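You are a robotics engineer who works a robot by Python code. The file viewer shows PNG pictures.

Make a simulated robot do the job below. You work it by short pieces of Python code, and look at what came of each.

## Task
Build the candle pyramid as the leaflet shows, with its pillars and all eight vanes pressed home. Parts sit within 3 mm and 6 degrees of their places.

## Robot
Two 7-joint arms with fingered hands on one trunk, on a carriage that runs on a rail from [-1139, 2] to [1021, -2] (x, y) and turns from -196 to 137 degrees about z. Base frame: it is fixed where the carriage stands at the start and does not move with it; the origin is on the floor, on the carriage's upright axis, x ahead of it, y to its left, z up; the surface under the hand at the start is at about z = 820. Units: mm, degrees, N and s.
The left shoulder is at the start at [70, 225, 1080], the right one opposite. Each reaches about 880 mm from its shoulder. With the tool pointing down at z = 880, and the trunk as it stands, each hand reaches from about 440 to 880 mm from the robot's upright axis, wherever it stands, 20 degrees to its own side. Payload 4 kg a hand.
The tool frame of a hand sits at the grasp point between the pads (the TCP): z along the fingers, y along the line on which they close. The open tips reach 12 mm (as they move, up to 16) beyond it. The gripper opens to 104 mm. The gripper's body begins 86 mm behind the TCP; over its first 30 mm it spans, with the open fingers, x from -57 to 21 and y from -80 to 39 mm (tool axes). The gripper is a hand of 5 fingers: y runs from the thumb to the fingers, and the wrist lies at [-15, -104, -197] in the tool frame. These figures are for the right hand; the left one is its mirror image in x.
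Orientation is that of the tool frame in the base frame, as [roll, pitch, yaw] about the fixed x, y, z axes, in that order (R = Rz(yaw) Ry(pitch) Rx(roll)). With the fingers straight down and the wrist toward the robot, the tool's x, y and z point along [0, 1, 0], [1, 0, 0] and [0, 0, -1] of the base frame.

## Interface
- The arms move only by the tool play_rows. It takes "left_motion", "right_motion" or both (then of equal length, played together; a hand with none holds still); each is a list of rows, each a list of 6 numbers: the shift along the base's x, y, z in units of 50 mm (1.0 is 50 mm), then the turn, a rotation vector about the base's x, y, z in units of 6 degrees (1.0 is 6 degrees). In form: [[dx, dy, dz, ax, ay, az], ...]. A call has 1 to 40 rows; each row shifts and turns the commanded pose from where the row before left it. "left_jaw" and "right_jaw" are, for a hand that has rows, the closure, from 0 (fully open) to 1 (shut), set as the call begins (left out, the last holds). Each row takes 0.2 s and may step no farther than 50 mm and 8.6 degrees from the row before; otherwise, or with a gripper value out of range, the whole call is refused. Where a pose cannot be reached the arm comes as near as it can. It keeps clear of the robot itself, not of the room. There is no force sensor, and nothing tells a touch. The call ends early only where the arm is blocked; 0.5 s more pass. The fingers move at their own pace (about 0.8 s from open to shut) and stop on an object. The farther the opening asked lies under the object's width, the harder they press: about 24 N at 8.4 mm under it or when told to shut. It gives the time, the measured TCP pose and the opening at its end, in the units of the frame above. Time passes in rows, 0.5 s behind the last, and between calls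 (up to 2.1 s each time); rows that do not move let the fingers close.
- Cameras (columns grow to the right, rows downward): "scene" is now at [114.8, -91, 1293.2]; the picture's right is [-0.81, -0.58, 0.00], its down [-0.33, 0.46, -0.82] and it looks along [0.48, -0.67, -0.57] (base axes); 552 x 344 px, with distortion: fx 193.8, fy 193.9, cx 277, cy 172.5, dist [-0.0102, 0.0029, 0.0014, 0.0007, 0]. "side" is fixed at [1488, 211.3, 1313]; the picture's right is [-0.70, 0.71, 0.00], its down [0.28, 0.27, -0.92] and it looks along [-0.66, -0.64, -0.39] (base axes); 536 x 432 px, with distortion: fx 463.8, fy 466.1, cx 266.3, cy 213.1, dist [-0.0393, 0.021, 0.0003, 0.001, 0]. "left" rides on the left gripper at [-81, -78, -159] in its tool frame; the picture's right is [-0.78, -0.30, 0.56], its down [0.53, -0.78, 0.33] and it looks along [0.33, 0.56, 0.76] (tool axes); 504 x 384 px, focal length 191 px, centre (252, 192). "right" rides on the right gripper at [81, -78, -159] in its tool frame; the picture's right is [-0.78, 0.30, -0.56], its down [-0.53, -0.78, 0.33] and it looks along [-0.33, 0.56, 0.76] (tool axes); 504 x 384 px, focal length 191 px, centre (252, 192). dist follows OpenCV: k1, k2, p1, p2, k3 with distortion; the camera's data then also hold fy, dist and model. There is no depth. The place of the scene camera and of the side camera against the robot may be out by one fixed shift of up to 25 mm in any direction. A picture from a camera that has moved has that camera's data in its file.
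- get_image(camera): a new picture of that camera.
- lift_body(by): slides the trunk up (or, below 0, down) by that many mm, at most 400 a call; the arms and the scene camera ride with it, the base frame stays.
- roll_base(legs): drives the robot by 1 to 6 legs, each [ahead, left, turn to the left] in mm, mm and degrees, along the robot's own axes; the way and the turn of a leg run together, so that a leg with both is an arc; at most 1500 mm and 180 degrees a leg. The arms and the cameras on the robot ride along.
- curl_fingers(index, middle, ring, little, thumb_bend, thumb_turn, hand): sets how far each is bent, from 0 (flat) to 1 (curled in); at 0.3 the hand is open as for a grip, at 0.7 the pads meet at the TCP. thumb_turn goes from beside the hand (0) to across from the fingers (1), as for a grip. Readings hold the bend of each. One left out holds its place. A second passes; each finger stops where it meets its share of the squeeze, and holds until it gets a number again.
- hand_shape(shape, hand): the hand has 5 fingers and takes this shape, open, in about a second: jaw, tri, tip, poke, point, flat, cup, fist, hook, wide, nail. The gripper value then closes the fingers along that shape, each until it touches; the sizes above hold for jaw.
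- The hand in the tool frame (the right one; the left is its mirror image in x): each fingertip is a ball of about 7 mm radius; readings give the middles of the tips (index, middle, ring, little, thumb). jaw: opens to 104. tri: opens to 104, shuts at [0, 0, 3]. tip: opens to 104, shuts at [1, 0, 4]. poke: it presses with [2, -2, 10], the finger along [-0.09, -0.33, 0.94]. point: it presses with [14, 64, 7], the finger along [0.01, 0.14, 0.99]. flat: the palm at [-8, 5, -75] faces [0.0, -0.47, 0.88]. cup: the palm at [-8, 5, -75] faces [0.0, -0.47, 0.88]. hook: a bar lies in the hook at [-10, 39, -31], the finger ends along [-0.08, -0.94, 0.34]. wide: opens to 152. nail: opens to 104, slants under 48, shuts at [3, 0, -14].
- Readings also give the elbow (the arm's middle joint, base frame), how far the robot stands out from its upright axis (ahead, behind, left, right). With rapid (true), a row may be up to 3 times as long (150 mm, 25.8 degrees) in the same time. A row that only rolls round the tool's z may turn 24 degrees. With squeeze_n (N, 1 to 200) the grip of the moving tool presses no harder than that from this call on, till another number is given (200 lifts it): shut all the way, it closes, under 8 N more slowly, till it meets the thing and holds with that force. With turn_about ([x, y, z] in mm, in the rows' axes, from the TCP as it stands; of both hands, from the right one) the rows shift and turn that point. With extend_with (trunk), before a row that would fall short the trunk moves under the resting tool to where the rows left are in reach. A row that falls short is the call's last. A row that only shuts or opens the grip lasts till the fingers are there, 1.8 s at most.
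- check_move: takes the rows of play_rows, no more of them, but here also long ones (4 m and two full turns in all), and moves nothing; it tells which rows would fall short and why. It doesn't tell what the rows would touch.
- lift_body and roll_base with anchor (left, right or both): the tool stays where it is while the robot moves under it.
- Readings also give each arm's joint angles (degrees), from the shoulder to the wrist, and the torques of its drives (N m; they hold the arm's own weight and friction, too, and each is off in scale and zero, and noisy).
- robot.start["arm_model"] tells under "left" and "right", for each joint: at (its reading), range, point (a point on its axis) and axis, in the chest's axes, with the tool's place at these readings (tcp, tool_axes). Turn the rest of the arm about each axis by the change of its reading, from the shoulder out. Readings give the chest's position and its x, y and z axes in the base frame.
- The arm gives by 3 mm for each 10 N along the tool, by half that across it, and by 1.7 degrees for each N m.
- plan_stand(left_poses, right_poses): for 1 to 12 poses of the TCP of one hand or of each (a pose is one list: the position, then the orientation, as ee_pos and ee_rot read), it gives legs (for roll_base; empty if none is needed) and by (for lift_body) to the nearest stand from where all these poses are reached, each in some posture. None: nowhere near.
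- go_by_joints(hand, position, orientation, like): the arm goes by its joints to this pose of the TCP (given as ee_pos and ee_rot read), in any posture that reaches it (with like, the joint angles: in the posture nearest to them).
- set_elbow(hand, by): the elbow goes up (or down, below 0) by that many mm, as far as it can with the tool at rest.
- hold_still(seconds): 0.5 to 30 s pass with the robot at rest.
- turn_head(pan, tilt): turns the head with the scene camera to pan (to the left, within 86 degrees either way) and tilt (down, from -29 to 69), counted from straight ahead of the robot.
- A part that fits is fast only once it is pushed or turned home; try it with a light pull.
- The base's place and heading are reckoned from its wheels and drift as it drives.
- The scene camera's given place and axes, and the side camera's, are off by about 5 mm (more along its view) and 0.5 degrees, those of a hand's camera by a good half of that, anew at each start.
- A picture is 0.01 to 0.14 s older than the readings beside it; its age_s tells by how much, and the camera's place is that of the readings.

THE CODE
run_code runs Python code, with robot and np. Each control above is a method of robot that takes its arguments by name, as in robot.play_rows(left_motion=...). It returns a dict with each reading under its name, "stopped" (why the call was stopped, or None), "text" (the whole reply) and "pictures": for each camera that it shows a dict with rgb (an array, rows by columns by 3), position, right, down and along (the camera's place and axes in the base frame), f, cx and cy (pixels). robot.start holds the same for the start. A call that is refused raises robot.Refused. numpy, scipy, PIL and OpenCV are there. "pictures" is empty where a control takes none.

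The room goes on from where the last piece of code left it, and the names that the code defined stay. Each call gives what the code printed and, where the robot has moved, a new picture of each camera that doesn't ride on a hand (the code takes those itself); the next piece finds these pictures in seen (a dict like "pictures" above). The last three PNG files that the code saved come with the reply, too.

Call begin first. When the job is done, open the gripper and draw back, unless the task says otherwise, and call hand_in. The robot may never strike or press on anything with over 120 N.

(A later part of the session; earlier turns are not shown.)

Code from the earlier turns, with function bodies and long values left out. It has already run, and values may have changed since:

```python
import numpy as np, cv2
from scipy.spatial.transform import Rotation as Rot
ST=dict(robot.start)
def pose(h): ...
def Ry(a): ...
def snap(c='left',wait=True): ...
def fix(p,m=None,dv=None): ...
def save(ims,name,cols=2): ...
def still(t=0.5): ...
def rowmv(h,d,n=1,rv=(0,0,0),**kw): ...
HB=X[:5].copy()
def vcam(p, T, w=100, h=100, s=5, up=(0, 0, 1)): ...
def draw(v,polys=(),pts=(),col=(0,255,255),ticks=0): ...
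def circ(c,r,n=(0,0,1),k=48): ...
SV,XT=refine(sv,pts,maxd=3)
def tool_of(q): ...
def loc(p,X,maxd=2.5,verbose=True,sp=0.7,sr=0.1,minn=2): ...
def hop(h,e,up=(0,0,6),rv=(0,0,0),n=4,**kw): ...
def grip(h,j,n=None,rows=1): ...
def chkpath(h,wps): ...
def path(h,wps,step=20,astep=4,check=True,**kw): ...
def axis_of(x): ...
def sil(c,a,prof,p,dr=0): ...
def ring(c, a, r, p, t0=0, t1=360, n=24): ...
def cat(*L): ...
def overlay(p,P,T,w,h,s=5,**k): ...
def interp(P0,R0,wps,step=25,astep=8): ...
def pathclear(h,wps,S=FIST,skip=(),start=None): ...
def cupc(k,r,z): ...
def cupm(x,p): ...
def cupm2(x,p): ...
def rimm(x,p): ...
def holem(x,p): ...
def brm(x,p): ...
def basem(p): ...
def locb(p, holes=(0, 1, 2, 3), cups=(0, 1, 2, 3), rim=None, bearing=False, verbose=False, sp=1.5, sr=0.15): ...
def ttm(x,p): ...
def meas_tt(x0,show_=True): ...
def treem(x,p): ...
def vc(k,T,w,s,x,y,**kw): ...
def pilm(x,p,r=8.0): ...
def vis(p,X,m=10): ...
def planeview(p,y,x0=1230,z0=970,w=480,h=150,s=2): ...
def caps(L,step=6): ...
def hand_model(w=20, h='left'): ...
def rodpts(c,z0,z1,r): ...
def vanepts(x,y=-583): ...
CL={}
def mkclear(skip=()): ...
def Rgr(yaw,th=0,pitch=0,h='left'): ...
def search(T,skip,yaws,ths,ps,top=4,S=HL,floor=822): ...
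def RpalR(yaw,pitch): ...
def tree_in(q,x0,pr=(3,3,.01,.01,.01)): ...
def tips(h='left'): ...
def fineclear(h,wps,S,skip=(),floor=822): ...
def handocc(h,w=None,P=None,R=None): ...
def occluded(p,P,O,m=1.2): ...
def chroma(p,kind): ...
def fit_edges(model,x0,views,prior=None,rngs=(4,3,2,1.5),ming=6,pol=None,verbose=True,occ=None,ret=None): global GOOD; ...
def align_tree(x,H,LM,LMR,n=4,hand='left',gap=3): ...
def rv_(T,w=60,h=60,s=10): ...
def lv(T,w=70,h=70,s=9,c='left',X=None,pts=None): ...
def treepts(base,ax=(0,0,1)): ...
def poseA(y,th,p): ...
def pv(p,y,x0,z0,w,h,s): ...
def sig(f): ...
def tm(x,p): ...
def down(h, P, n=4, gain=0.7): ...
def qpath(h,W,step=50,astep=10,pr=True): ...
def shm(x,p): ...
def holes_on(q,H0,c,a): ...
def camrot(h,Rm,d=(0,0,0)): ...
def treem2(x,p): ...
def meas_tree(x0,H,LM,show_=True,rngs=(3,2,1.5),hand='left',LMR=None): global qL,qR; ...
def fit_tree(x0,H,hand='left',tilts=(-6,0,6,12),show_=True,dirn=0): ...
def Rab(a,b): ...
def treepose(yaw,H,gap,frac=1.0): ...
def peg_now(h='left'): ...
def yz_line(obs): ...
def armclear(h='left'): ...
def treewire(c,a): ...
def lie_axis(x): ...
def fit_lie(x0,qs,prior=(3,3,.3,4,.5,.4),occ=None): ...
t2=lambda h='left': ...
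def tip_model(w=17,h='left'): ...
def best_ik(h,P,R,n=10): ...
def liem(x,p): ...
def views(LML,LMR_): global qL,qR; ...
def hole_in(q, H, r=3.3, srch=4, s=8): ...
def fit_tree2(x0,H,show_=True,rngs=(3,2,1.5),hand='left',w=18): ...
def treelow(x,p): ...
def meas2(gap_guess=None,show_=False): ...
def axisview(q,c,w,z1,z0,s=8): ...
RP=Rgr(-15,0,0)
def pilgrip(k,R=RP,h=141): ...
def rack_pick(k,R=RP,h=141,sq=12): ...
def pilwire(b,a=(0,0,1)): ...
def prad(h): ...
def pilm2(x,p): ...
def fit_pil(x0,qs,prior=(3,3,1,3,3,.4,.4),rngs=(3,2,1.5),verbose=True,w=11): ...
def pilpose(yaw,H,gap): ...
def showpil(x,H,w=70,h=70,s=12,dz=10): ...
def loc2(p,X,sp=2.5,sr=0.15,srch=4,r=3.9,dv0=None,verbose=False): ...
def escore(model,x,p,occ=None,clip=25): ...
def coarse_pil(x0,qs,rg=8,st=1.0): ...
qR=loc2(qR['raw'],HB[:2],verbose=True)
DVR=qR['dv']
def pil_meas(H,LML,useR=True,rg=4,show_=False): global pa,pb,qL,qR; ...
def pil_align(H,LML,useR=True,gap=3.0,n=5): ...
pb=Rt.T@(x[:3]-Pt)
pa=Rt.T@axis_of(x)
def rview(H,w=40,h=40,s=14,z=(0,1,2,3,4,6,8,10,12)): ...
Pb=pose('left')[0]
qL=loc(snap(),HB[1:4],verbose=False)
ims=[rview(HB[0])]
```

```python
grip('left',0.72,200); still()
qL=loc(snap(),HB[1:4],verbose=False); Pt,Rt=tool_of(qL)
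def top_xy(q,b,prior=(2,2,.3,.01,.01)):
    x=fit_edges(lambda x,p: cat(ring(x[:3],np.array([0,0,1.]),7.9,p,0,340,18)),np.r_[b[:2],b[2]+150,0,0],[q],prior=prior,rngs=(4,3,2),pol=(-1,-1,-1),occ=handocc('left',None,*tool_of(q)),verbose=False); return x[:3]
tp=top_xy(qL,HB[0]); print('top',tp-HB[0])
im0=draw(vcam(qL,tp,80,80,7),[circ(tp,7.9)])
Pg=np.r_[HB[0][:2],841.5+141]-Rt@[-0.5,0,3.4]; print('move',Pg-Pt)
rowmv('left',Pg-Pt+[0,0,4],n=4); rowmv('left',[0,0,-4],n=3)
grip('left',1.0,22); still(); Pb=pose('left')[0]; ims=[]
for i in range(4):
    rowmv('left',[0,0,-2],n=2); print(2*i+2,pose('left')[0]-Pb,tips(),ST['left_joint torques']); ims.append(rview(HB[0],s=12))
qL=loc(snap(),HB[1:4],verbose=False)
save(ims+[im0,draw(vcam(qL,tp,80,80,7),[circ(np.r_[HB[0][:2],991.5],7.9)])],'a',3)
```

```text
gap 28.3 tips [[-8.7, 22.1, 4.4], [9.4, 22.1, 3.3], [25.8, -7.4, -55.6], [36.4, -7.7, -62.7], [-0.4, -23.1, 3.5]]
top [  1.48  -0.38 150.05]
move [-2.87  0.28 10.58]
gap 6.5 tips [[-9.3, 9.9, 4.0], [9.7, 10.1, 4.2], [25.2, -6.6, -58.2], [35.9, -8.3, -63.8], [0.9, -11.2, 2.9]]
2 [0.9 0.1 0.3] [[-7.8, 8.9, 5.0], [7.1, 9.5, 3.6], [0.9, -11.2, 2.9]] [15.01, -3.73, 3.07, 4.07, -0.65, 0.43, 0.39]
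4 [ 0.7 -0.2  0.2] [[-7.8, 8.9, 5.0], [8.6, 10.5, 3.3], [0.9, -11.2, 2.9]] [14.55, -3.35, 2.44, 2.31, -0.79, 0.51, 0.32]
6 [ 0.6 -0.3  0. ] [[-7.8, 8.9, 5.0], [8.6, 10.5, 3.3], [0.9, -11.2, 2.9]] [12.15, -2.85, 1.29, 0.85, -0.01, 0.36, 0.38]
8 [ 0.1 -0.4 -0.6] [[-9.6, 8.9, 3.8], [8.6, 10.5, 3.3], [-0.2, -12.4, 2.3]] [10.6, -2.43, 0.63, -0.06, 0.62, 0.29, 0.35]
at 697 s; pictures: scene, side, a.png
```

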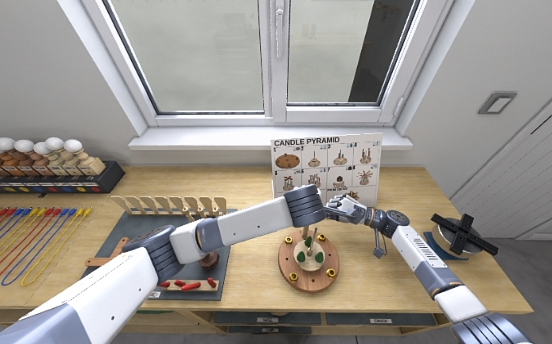

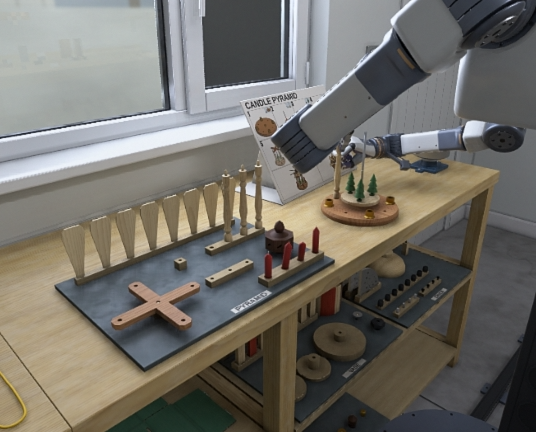

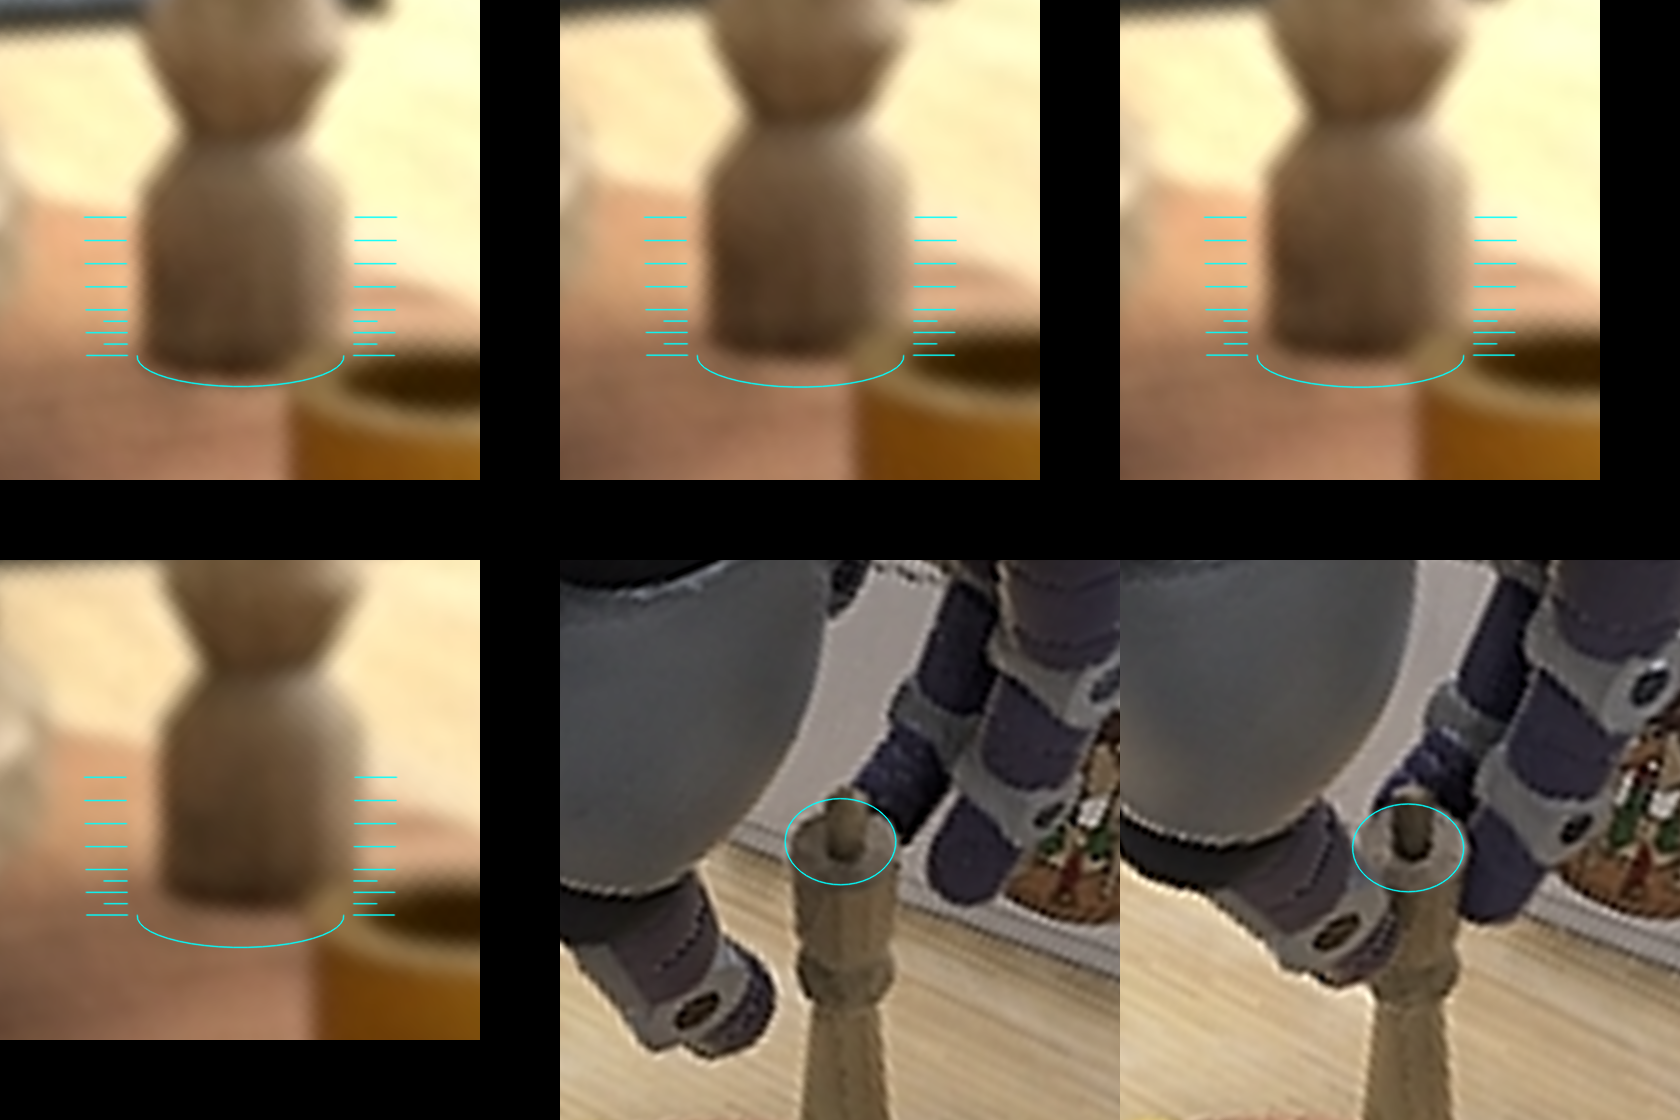

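```python
rowmv('left',[0,0,8],n=5); still(); print(pose('left')[0]-Pb)
grip('left',1.0,2); still(); ims=[rview(HB[0])]
rowmv('left',[0,0,4],n=4); still(); print(pose('left')[0]-Pb,tips()); ims.append(rview(HB[0]))
grip('left',0.70,200); still(); ims.append(rview(HB[0]))
qL=loc(snap(),HB[:4],verbose=True); print(top_xy(qL,HB[0])-HB[0])
save(ims,'a',3)
```

```text
[ 0.4 -0.1 -0.8]
gap 6.1 tips [[-8.7, 9.6, 3.5], [9.0, 9.3, 3.7], [24.9, -3.8, -66.3], [37.5, -4.9, -71.1], [-0.1, -11.8, 3.4]]
[ 1.5 -0.4  3. ] [[-9.3, 9.7, 4.4], [8.2, 10.5, 4.4], [0.0, -13.2, 3.4]]
gap 28.6 tips [[-9.1, 23.0, 4.0], [7.8, 22.7, 4.2], [24.7, -7.2, -56.4], [35.7, -8.4, -62.7], [-0.2, -23.7, 4.0]]
loc n 3 dv [-0.45  0.61  0.78  0.05  0.02  0.12] res [0.04 0.06 0.09]
[ -0.19   0.16 149.98]
at 703 s; pictures: scene, side, a.png
```

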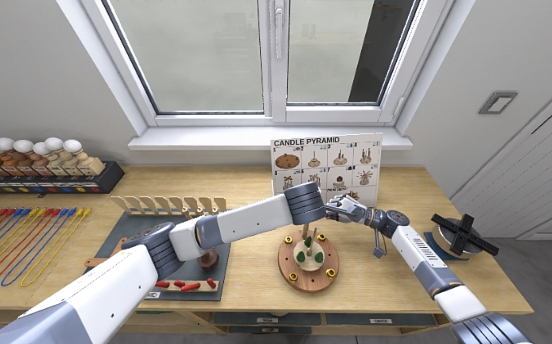

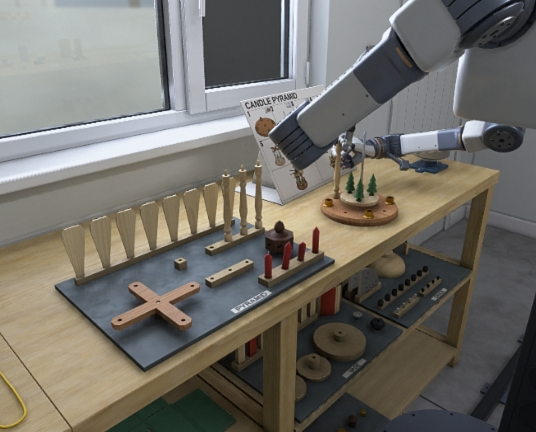

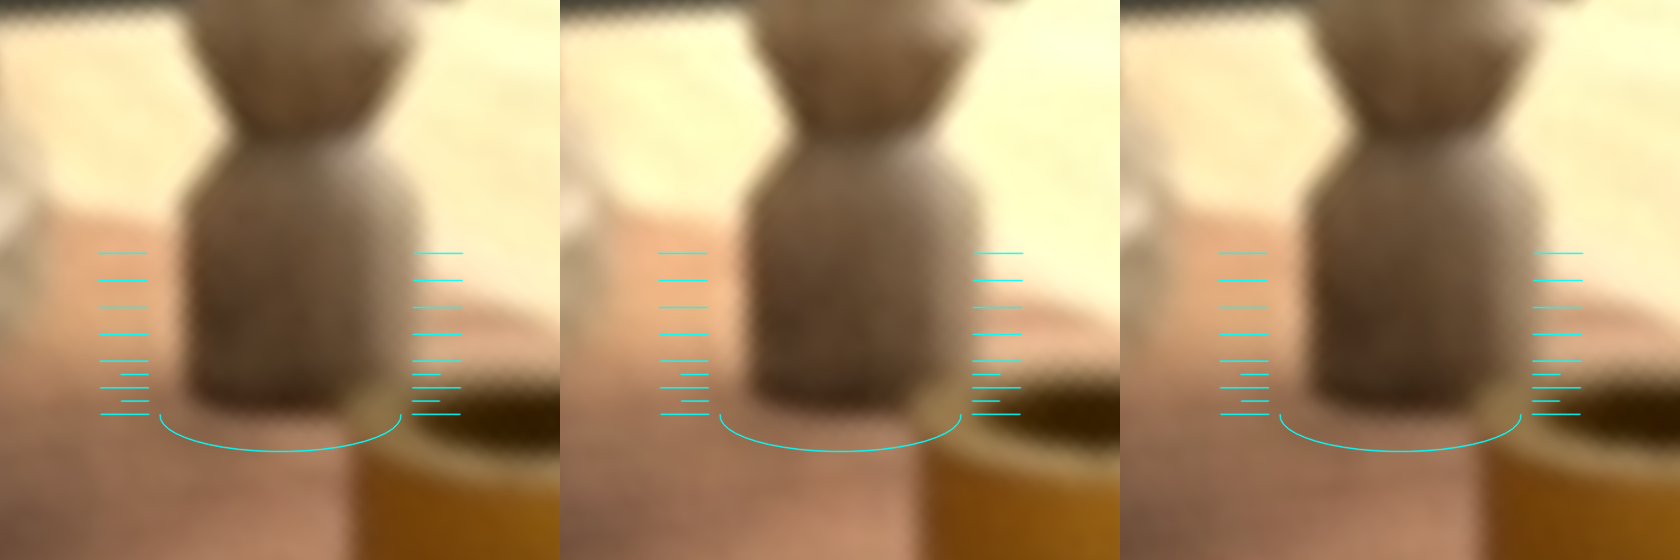

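```python
def pilpts(b): return [np.r_[np.array(b)+[0,0,z],prad(z) if z<=150 else 3] for z in np.arange(2,162,3)]
CL['P0']=pilpts(HB[0]); CL.pop('pil4',None)
P0,R0=pose('left'); PG=pilgrip(1)
W=[(P0+[0,0,50],R0),(P0+[40,0,70],R0),([720,-480,1065],RP),(PG+[0,0,70],RP)]
print(fineclear('left',W,hand_model(23)))
path('left',W,step=25,astep=5); still()
q0,q1=rack_pick(1,sq=5)
def lift_pil(k):
    global pb,pa
    rowmv('left',[0,0,20],n=7); still(1.5); q=loc(snap(),XT[3:9],verbose=False); Pt,Rt=tool_of(q)
    x=coarse_pil(np.r_[Pt+[0,0,-144.3],0,0],[q],rg=12); x=fit_pil(x,[q],prior=(3,3,.15,3,3,.4,.4),rngs=(1.5,1.2)); pb=Rt.T@(x[:3]-Pt); pa=Rt.T@axis_of(x); print(pb,tips())
    save([overlay(q,pilm2(x,q)[0][GOOD[0]],x[:3]+[0,0,90],70,110,8)],'a')
lift_pil(1)
```

```text
((6.0, 'P0', [-0.0, -24.0, 2.0]), [505.0, -491.0, 995.0])
left at [ 889.1 -498.6 1058. ] err [ 2.36  1.56 -0.1 ] q [34.1, 68.9, -37.8, 122.2, 55.7, -65.2, 31.0] elbow [1133.4, -155.3, 1217.0] tips [[-9.1, 23.0, 4.0], [7.8, 22.7, 4.2], [-0.2, -23.7, 4.0]]
servo 2 at [ 885.28 -500.86  986.9 ] err [-1.46 -0.71 -1.2 ] rot [ 0.17  0.13 -0.14]
gap 3.7 tips [[-9.5, 9.3, 3.5], [9.4, 11.9, 4.9], [24.1, -7.3, -57.6], [35.9, -7.3, -63.5], [-0.1, -12.0, 3.7]]
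fit [ 887.93 -498.6   863.16   -1.1    -1.01   -0.1     0.  ] sd [0.21 0.25 0.15 0.12 0.13 0.08 0.4 ] ['43/49 med 0.30']
[  1.97  -2.29 144.3 ] [[-9.5, 9.3, 3.5], [7.9, 11.8, 4.0], [-0.5, -12.0, 3.1]]
at 721 s; pictures: scene, side, a.png
```

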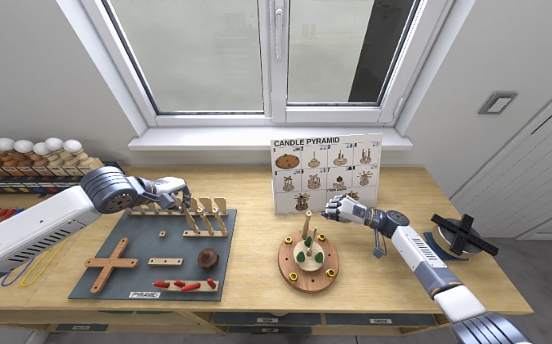

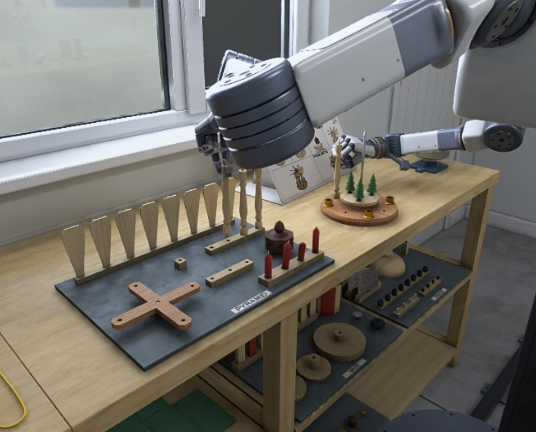

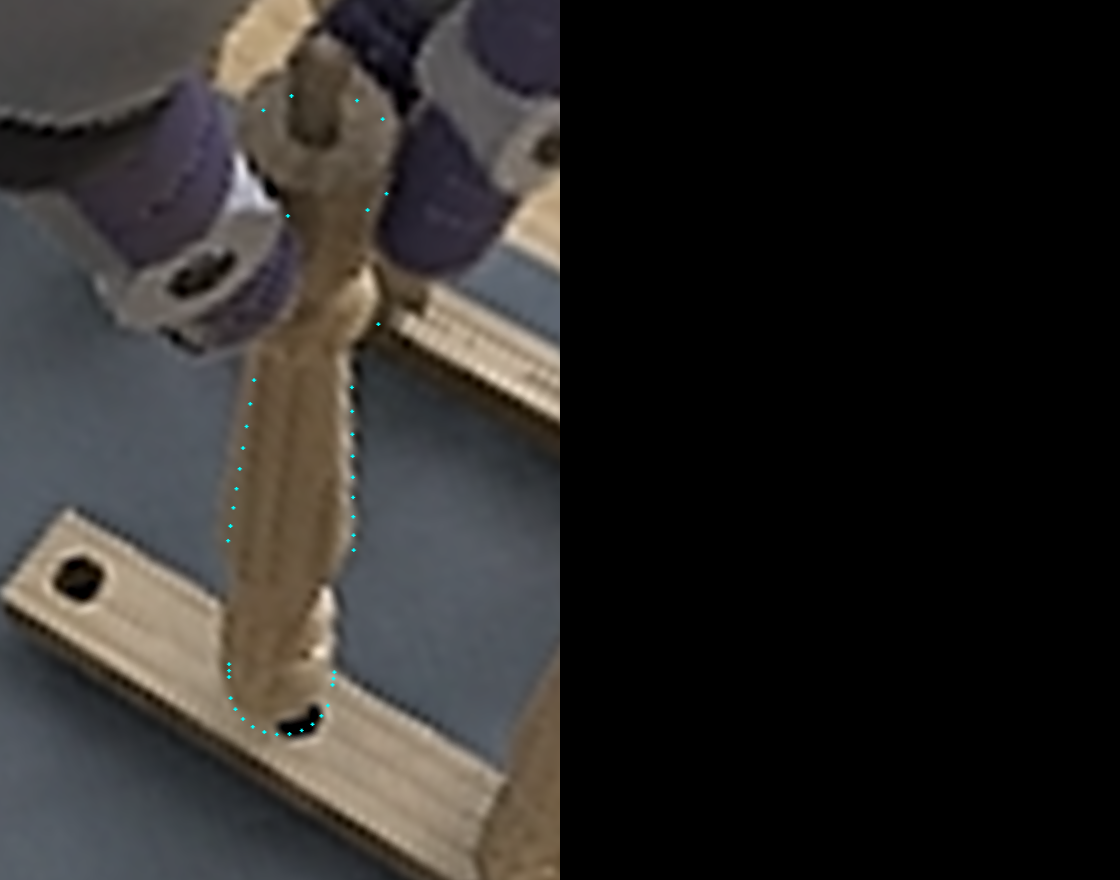

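```python
def coarse_pil(x0,qs,rg=8,st=1.0,rt=3):
    top=x0[:3]+axis_of(x0)*141; b=x0[:3].copy()
    def sc(b,t): a=t-b; y=np.r_[b,np.degrees(np.arctan(a[:2]/a[2])),0,0]; return sum(escore(pilm2,y,q) for q in qs),y
    for it in range(2):
        if rt: _,top=max(((sc(b,top+[dx,dy,0])[0],top+[dx,dy,0]) for dx in np.arange(-rt,rt+.1,.75) for dy in np.arange(-rt,rt+.1,.75)),key=lambda o:o[0])
        _,b=max(((sc(b+[dx,dy,0],top)[0],b+[dx,dy,0]) for dx in np.arange(-rg,rg+.1,st) for dy in np.arange(-rg,rg+.1,st)),key=lambda o:o[0]); rg=2; st=.5; rt=min(rt,1.5)
    return sc(b,top)[1]
pb=np.array([2,-2,143.2]); pa=np.array([-2/140,2/140,-1.]); pa/=np.linalg.norm(pa)
P0,R0=pose('left'); Pq,Rq=pilpose(-30,HB[1],40); CL.pop('pil3',None)
W=[(P0+[0,8,25],R0),([875,-460,1060],R0),([720,-440,1060],R0),([620,-340,1045],Rq),([450,-340,1045],Rq),([420,-390,1035],Rq),(Pq+[-8,12,0],Rq)]
t=chkpath('left',W+[pilpose(-30,HB[1],-2)]); print(t[:200]); print(fineclear('left',W,hand_model(12),skip=('pil2',))); qpath('left',W,step=80)
```

```text
every row is in reach
left fingertips at the last pose, as now bent (base frame): [[415.0, -428.0, 978.0], [428.0, -439.0, 978.0], [452.0, -432.0, 1045.0], [463.0, -437.0, 1050.0], [433.0, -414.0, 979
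((47.1, 'shaft', [9.0, 31.0, -13.0]), [503.0, -340.0, 1045.0])
[ 886. -493. 1033.] [ 31.  69. -40. 122.  53. -61.  32.]
[ 875. -460. 1060.] [ 31.  74. -38. 130.  54. -64.  37.]
[ 798. -450. 1060.] [ 35.  59. -43. 135.  44. -79.  45.]
[ 720. -440. 1060.] [ 40.  43. -50. 135.  34. -92.  52.]
[ 670. -390. 1052.] [ 39.  37. -57. 141.  29. -96.  53.]
[ 620. -340. 1045.] None
[ 563. -340. 1045.] [  41.   18.  -70.  137.   19. -104.   56.]
[ 507. -340. 1045.] [  43.    8.  -73.  129.   16. -106.   58.]
[ 450. -340. 1045.] [  44.   -2.  -76.  120.   14. -105.   59.]
[ 420. -390. 1035.] [ 46.  -4. -73. 109.  16. -97.  55.]
[ 419. -412. 1025.] [ 47.  -3. -72. 105.  17. -93.  53.]
at 721 s; pictures: scene, side
```

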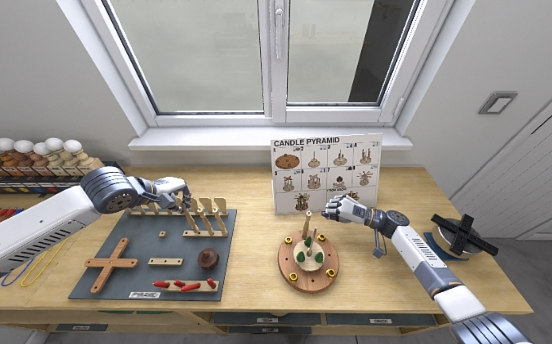

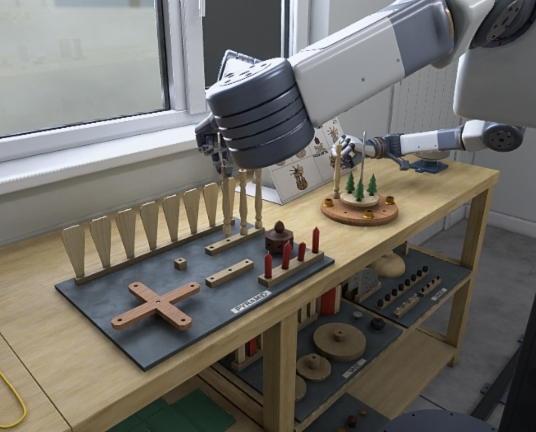

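```python
W=[(P0+[0,8,25],R0),([875,-460,1060],R0),([720,-445,1060],R0),([600,-375,1045],Rq),([530,-345,1042],Rq),([450,-350,1042],Rq),([420,-390,1035],Rq),(Pq+[-4,6,-8],Rq)]
path('left',W,step=14,astep=3); still(1.0)
def pil_first(H,LML,LMR_):
    global qL,qR,DVR,pb,pa
    qL=loc(snap(),LML,minn=1,maxd=3,sp=1.5,verbose=True); qR=loc2(snap('right'),LMR_,dv0=DVR,verbose=True); DVR=qR['dv']
    Pt,Rt=tool_of(qL); a=Rt@pa
    x=coarse_pil(np.r_[Pt+Rt@pb,np.degrees(np.arctan(a[:2]/a[2]))],[qL],rg=9)
    x=fit_pil(x,[qL,qR],prior=(3,3,2,3,3,.4,.4),rngs=(2,1.5,1.2)); pb=Rt.T@(x[:3]-Pt); pa=Rt.T@axis_of(x); print('in tool',pb)
    save([overlay(qL,np.r_[pilm2(x,qL)[0],[H]],x[:3]+[0,0,70],70,110,8),overlay(qR,np.r_[pilm2(x,qR)[0],[H]],x[:3]+[0,0,0],70,80,11)],'a')
    return x
x=pil_first(HB[1],HB[1:4],HB[1:2])
```

```text
left at [ 423.8 -419.3 1016.5] err [ 0.84 -0.92 -0.18] q [55.8, 0.0, -79.9, 104.7, 24.1, -89.2, 62.4] elbow [802.1, -352.5, 1132.0] tips [[-8.9, 8.4, 3.8], [7.5, 11.2, 2.3], [-0.5, -12.0, 3.1]]
loc n 2 dv [-0.23  1.01  0.13  0.02 -0.    0.06] res [0.05 0.06]
loc2 dv [ 0.25  0.45  0.41  0.   -0.    0.  ] res [0.]
fit [ 424.99 -422.71  872.68    0.27    1.02   -0.1     0.29] sd [0.16 0.05 0.1  0.1  0.06 0.07 0.05] ['45/49 med 0.33', '16/48 med 0.44']
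in tool [  4.6    2.69 142.74]
at 732 s; pictures: scene, side, a.png
```

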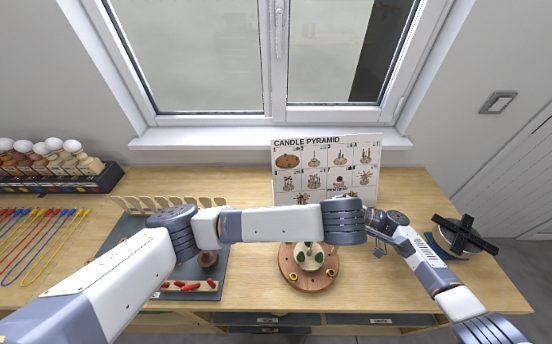

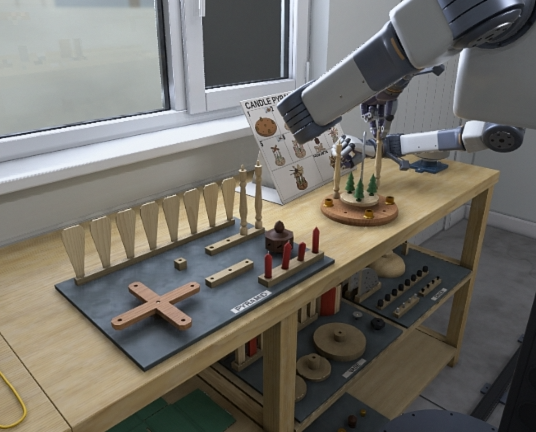

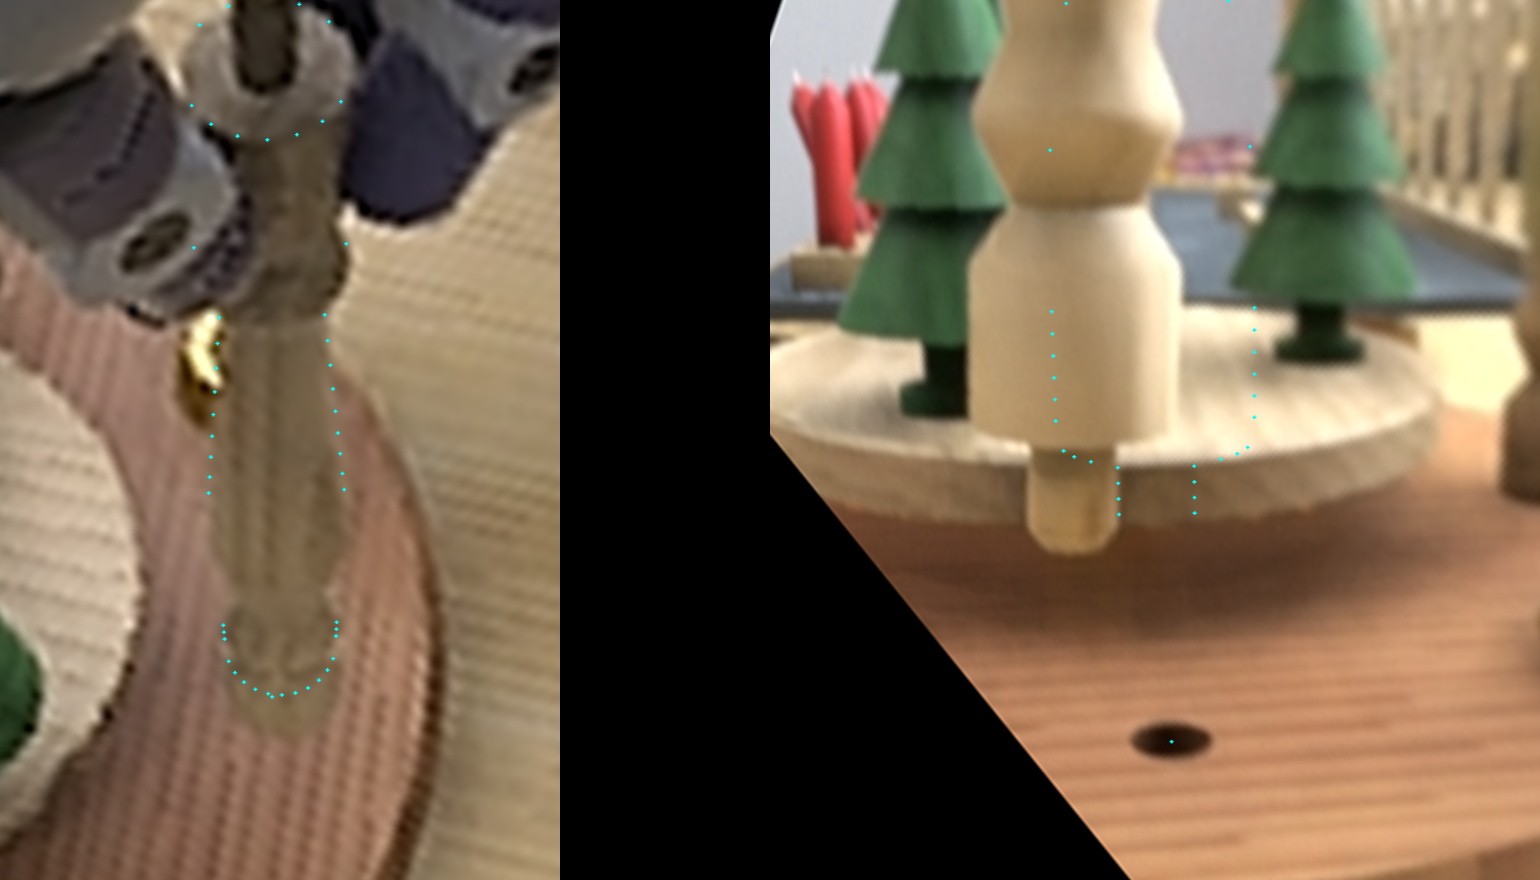

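```python
def woodf(p):
    q=dict(p); f=p['rgb'].astype(np.float32); r,g,b=f[...,0],f[...,1],f[...,2]
    q['_f']=np.dstack([(r-g)/(g+r+20)*700,f.mean(2)*0.6,r*0]); q.pop('_g',None)
    ff=cv2.GaussianBlur(q['_f'],(0,0),0.6); q['_g']=(cv2.Sobel(ff,cv2.CV_32F,1,0)/8,cv2.Sobel(ff,cv2.CV_32F,0,1)/8); return q
PEGR=3.65
def pil_meas(H,LML,useR=True,rg=4,show_=False,zp=.15,LMR_=None):
    global qL,qR,pb,pa,DVR
    qL=loc(snap(),LML,minn=1,maxd=3,sp=1.5,verbose=False); qs=[woodf(qL)]
    if useR:
        if LMR_ is not None: qR=loc2(snap('right'),LMR_,dv0=DVR); DVR=qR['dv']; globals()['QR0']=qR
        else: qR=dict(QR0); qR['rgb']=snap('right')['rgb']; qR.pop('_g',None); qR.pop('_f',None)
        qs.append(qR)
    Pt,Rt=tool_of(qL); a=Rt@pa
    x=coarse_pil(np.r_[Pt+Rt@pb,np.degrees(np.arctan(a[:2]/a[2]))],qs,rg=rg,rt=1.5)
    x=fit_pil(x,qs,prior=(3,3,zp,3,3,.4,.4),rngs=(1.5,1.2),verbose=False); gd=[int(g.sum()) for g in GOOD]
    pb=Rt.T@(x[:3]-Pt); pa=Rt.T@axis_of(x); tip=x[:3]-10*axis_of(x)
    print('tip - hole',(tip-H).round(2),'tilt',x[3:5].round(2),'in tool',pb.round(1),'n',gd)
    if show_: save([overlay(q,np.r_[pilm2(x,q)[0],[H]],(x[:3]+H)/2+[0,0,8],60,60,14) for q in [qL]+qs[1:]],'a')
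    return x,tip
x,tip=pil_meas(HB[1],HB[1:4],rg=10,show_=True,zp=2,LMR_=HB[1:2])
```

```text
tip - hole [-4.33 10.03 21.26] tilt [ 1.13 -2.18] in tool [ -1.3  -3.1 142.7] n [48, 44]
at 732 s; pictures: a.png
```

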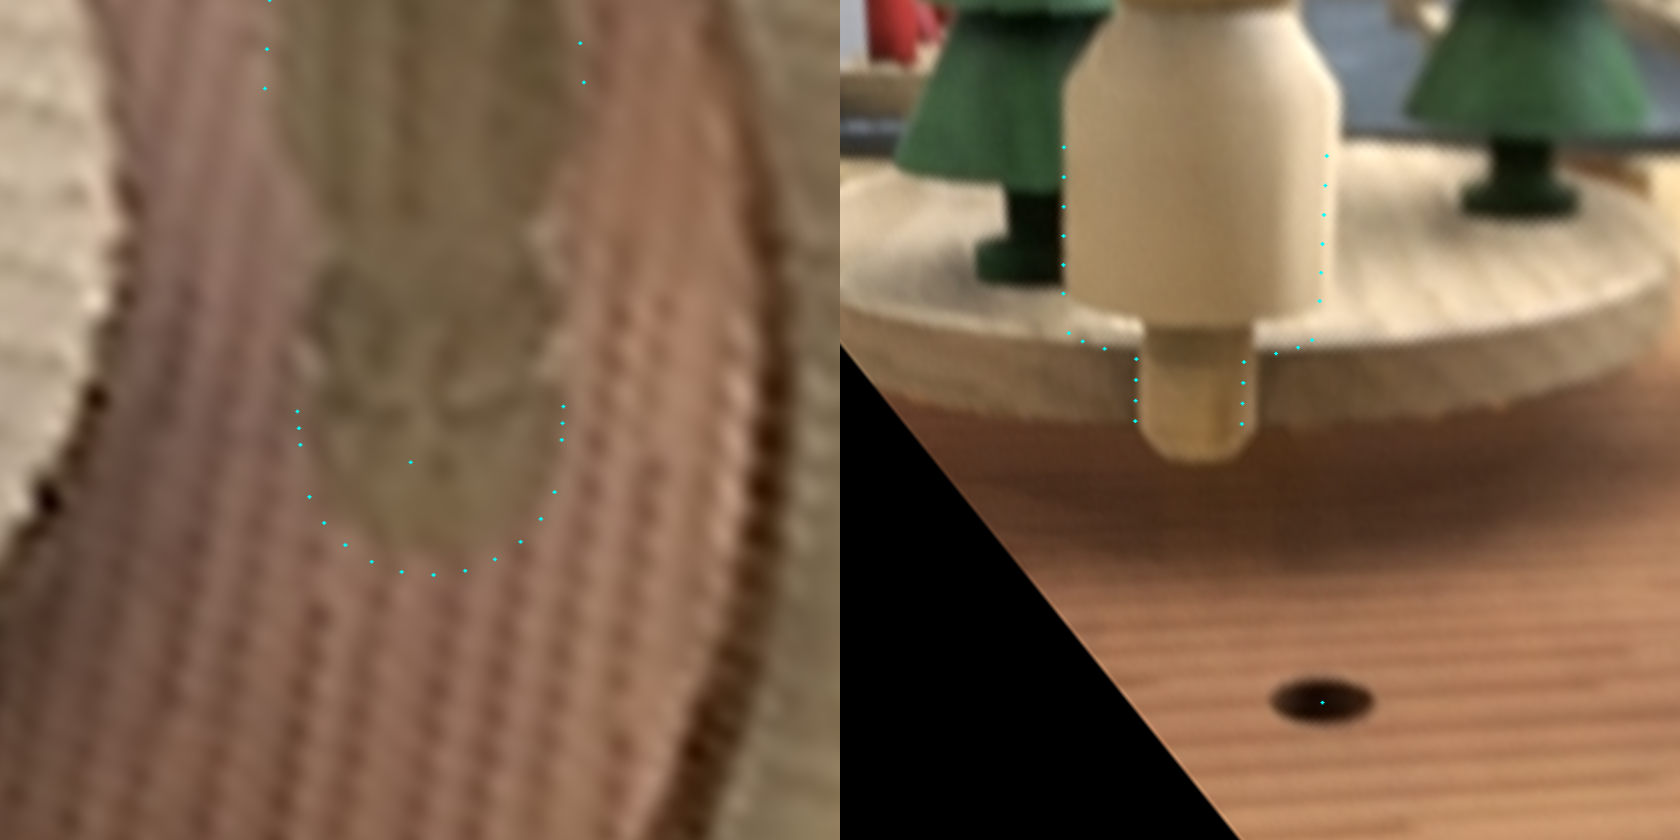

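```python
pb[2]=140.7
def pil_align(H,LML,useR=True,gap=2.0,n=6):
    x,tip=pil_meas(H,LML,useR,rg=6)
    for i in range(n):
        e=tip-H-[0,0,gap]
        if np.linalg.norm(e[:2])<0.45 and abs(e[2])<1.5: break
        if np.linalg.norm(x[3:5])>1.2 or np.linalg.norm(e)>8:
            if np.linalg.norm(e)>8: e[2]-=4
            Rm=Rab(axis_of(x),[0,0,1]); P=pose('left')[0]; d=(tip+Rm@(P-tip))-P-e; rv=np.degrees(Rot.from_matrix(Rm).as_rotvec())
            rowmv('left',d+[0,0,6],n=int(np.linalg.norm(d)/4)+2,rv=rv); rowmv('left',[0,0,-6],n=4)
        else: hop('left',-e*[.8,.8,.8],up=(0,0,5))
        still(); x,tip=pil_meas(H,LML,useR,rg=5)
    return pil_meas(H,LML,useR,show_=True,rg=2)
x,tip=pil_align(HB[1],HB[2:4])
```

```text
tip - hole [-5.24  9.72 23.81] tilt [ 1.41 -1.31] in tool [ -1.9  -2.5 140.2] n [48, 42]
tip - hole [-0.76 -5.51  6.  ] tilt [0.03 1.46] in tool [  1.1   1.3 140.9] n [44, 45]
tip - hole [-0.26  1.08  1.57] tilt [-0.14  0.29] in tool [ -0.2   0.4 140.9] n [43, 44]
tip - hole [-0.28  0.03  2.18] tilt [0.28 0.38] in tool [ -0.5   0.8 141.6] n [43, 44]
tip - hole [-0.14 -0.02  2.12] tilt [0.19 0.42] in tool [ -0.4   0.8 141.6] n [41, 44]
at 740 s; pictures: scene, side, a.png
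```

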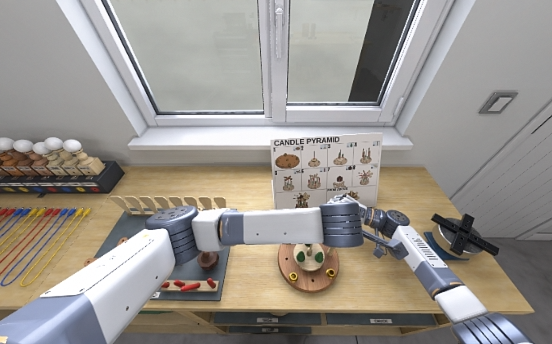

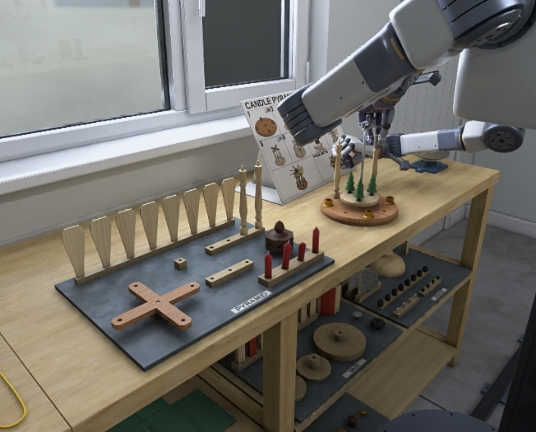

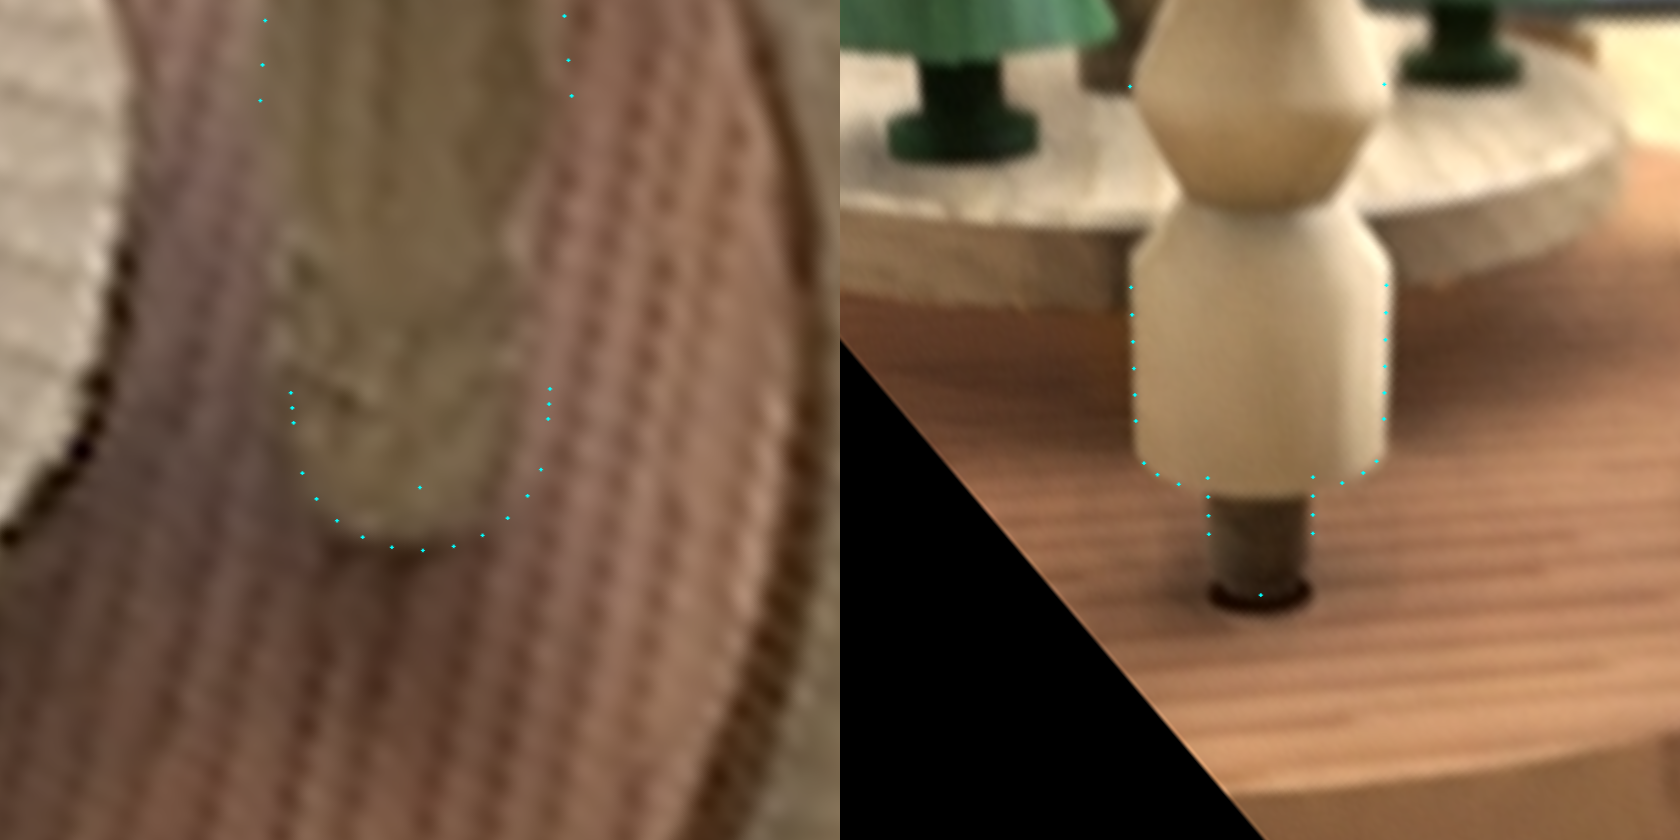

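```python
def redf(p):
    q=dict(p); f=p['rgb'].astype(np.float32); r,g,b=f[...,0],f[...,1],f[...,2]
    c=((r-g)+0.6*(b-0.72*g))/(g+r+20)*700; q['_f']=np.dstack([c,c*0,c*0]); q['pol']=(1,0,0)
    ff=cv2.GaussianBlur(q['_f'],(0,0),0.6); q['_g']=(cv2.Sobel(ff,cv2.CV_32F,1,0)/8,cv2.Sobel(ff,cv2.CV_32F,0,1)/8); return q
def footm(x,p):
    a=axis_of(x); c=x[:3]; dr=x[5]
    return cat(sil(c,a,[(z,prad(z)+dr) for z in(2,5,8,11,26,50,57,62,68)],p),ring(c,a,8.7+dr,p,-75,75,13))
qf=redf(qL); xf=fit_edges(footm,np.r_[x[:5],0],[qf],prior=(3,3,.01,.5,.5,.5),rngs=(2.5,2,1.5)); print(xf[:3]-HB[1])
qv=dict(qL); qv['rgb']=np.clip(qf['_f'][...,:1].repeat(3,2)*1.6,0,255).astype(np.uint8)
save([overlay(q,np.r_[footm(xf,q)[0],[HB[1]]],x[:3]+[0,0,8],60,60,14) for q in(qL,qv)],'a')
```

```text
fit [ 429.08 -424.15  853.56   -1.1     0.52    0.11] sd [0.16 0.24 0.01 0.27 0.49 0.12] ['31/31 med 0.19']
[ 2.18  0.25 12.12]
at 740 s; pictures: a.png
```

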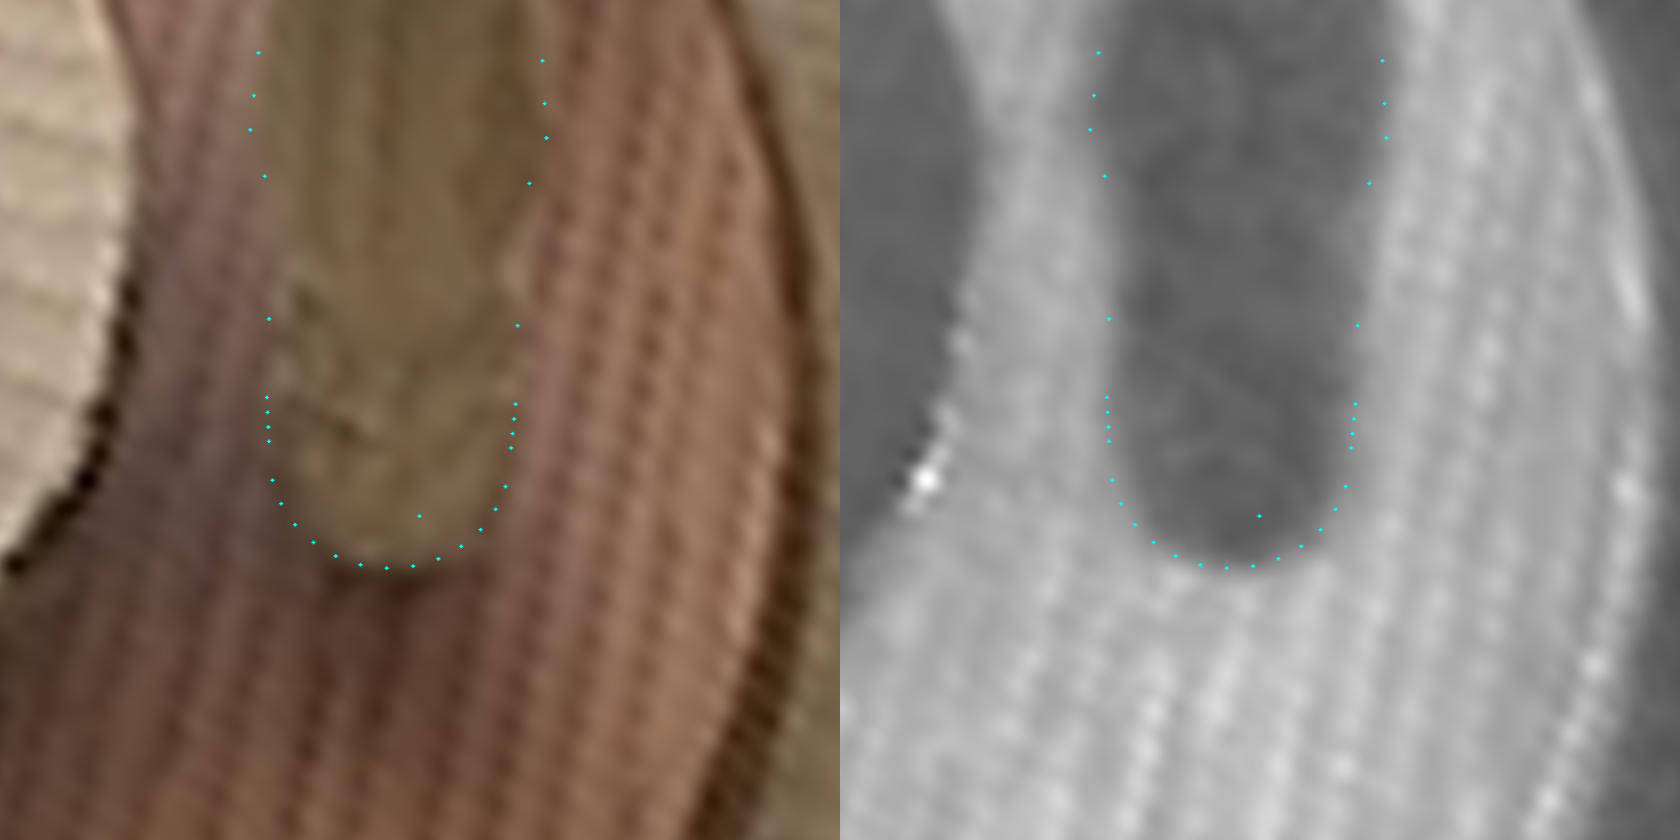

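```python
def pilm3(x,p):
    k=p.get('kind')
    if k=='foot': return footm(x,p)
    if k=='top':
        a=axis_of(x); c=x[:3]; return cat(ring(c+150*a,a,7.8,p,-60,60,7),ring(c+150*a,a,7.8,p,130,230,5),sil(c,a,[(z,prad(z)) for z in(98,104,119)],p))
    return pilm2(x,p)
def pil_meas(H,LML,useR=True,rg=4,show_=False,zp=.5,LMR_=None):
    global qL,qR,pb,pa,DVR
    qL=loc(snap(),LML,minn=1,maxd=3,sp=1.5,verbose=False); qf=redf(qL); qf['kind']='foot'; qt=dict(qL); qt['kind']='top'; qs=[qf,qt]
    if useR:
        if LMR_ is not None: qR=loc2(snap('right'),LMR_,dv0=DVR); DVR=qR['dv']; globals()['QR0']=qR
        else: qR=dict(QR0); qR['rgb']=snap('right')['rgb']; qR.pop('_g',None); qR.pop('_f',None)
        qs.append(qR)
    Pt,Rt=tool_of(qL); b=Pt+Rt@pb; top=b+Rt@pa*141
    def sc(b): a=top-b; y=np.r_[b,np.degrees(np.arctan(a[:2]/a[2])),0,0]; return 2*escore(pilm3,y,qf)+(escore(pilm3,y,qs[2]) if useR else 0),y
    x=max((sc(b+[dx,dy,0]) for dx in np.arange(-rg,rg+.1,1) for dy in np.arange(-rg,rg+.1,1)),key=lambda o:o[0])[1]
    x=fit_edges(pilm3,x,qs,prior=(3,3,zp if useR else .05,1,1,.4,.4),rngs=(2,1.5,1.2),occ=handocc('left',11,Pt,Rt),verbose=False); gd=[int(g.sum()) for g in GOOD]
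    pb=Rt.T@(x[:3]-Pt); pa=Rt.T@axis_of(x); tip=x[:3]-10*axis_of(x)
    print('tip - hole',(tip-H).round(2),'tilt',x[3:5].round(2),'in tool',pb.round(1),'n',gd)
    if show_: save([overlay(q,np.r_[pilm3(x,q)[0],[H]],(x[:3]+H)/2+[0,0,8],60,60,14) for q in [qf]+qs[2:]],'a')
    return x,tip
x,tip=pil_align(HB[1],HB[2:4],gap=1.5)
```

```text
tip - hole [ 2.02 -0.02  1.28] tilt [-0.64  0.32] in tool [  1.4  -0.2 142.5] n [31, 15, 44]
tip - hole [-0.21 -0.28  1.11] tilt [-0.61  0.19] in tool [  0.9   0.1 141.2] n [31, 17, 44]
tip - hole [ 0.34 -0.22  0.76] tilt [-0.86 -0.24] in tool [  1.4  -0.1 141.6] n [31, 15, 45]
at 742 s; pictures: scene, side, a.png
```

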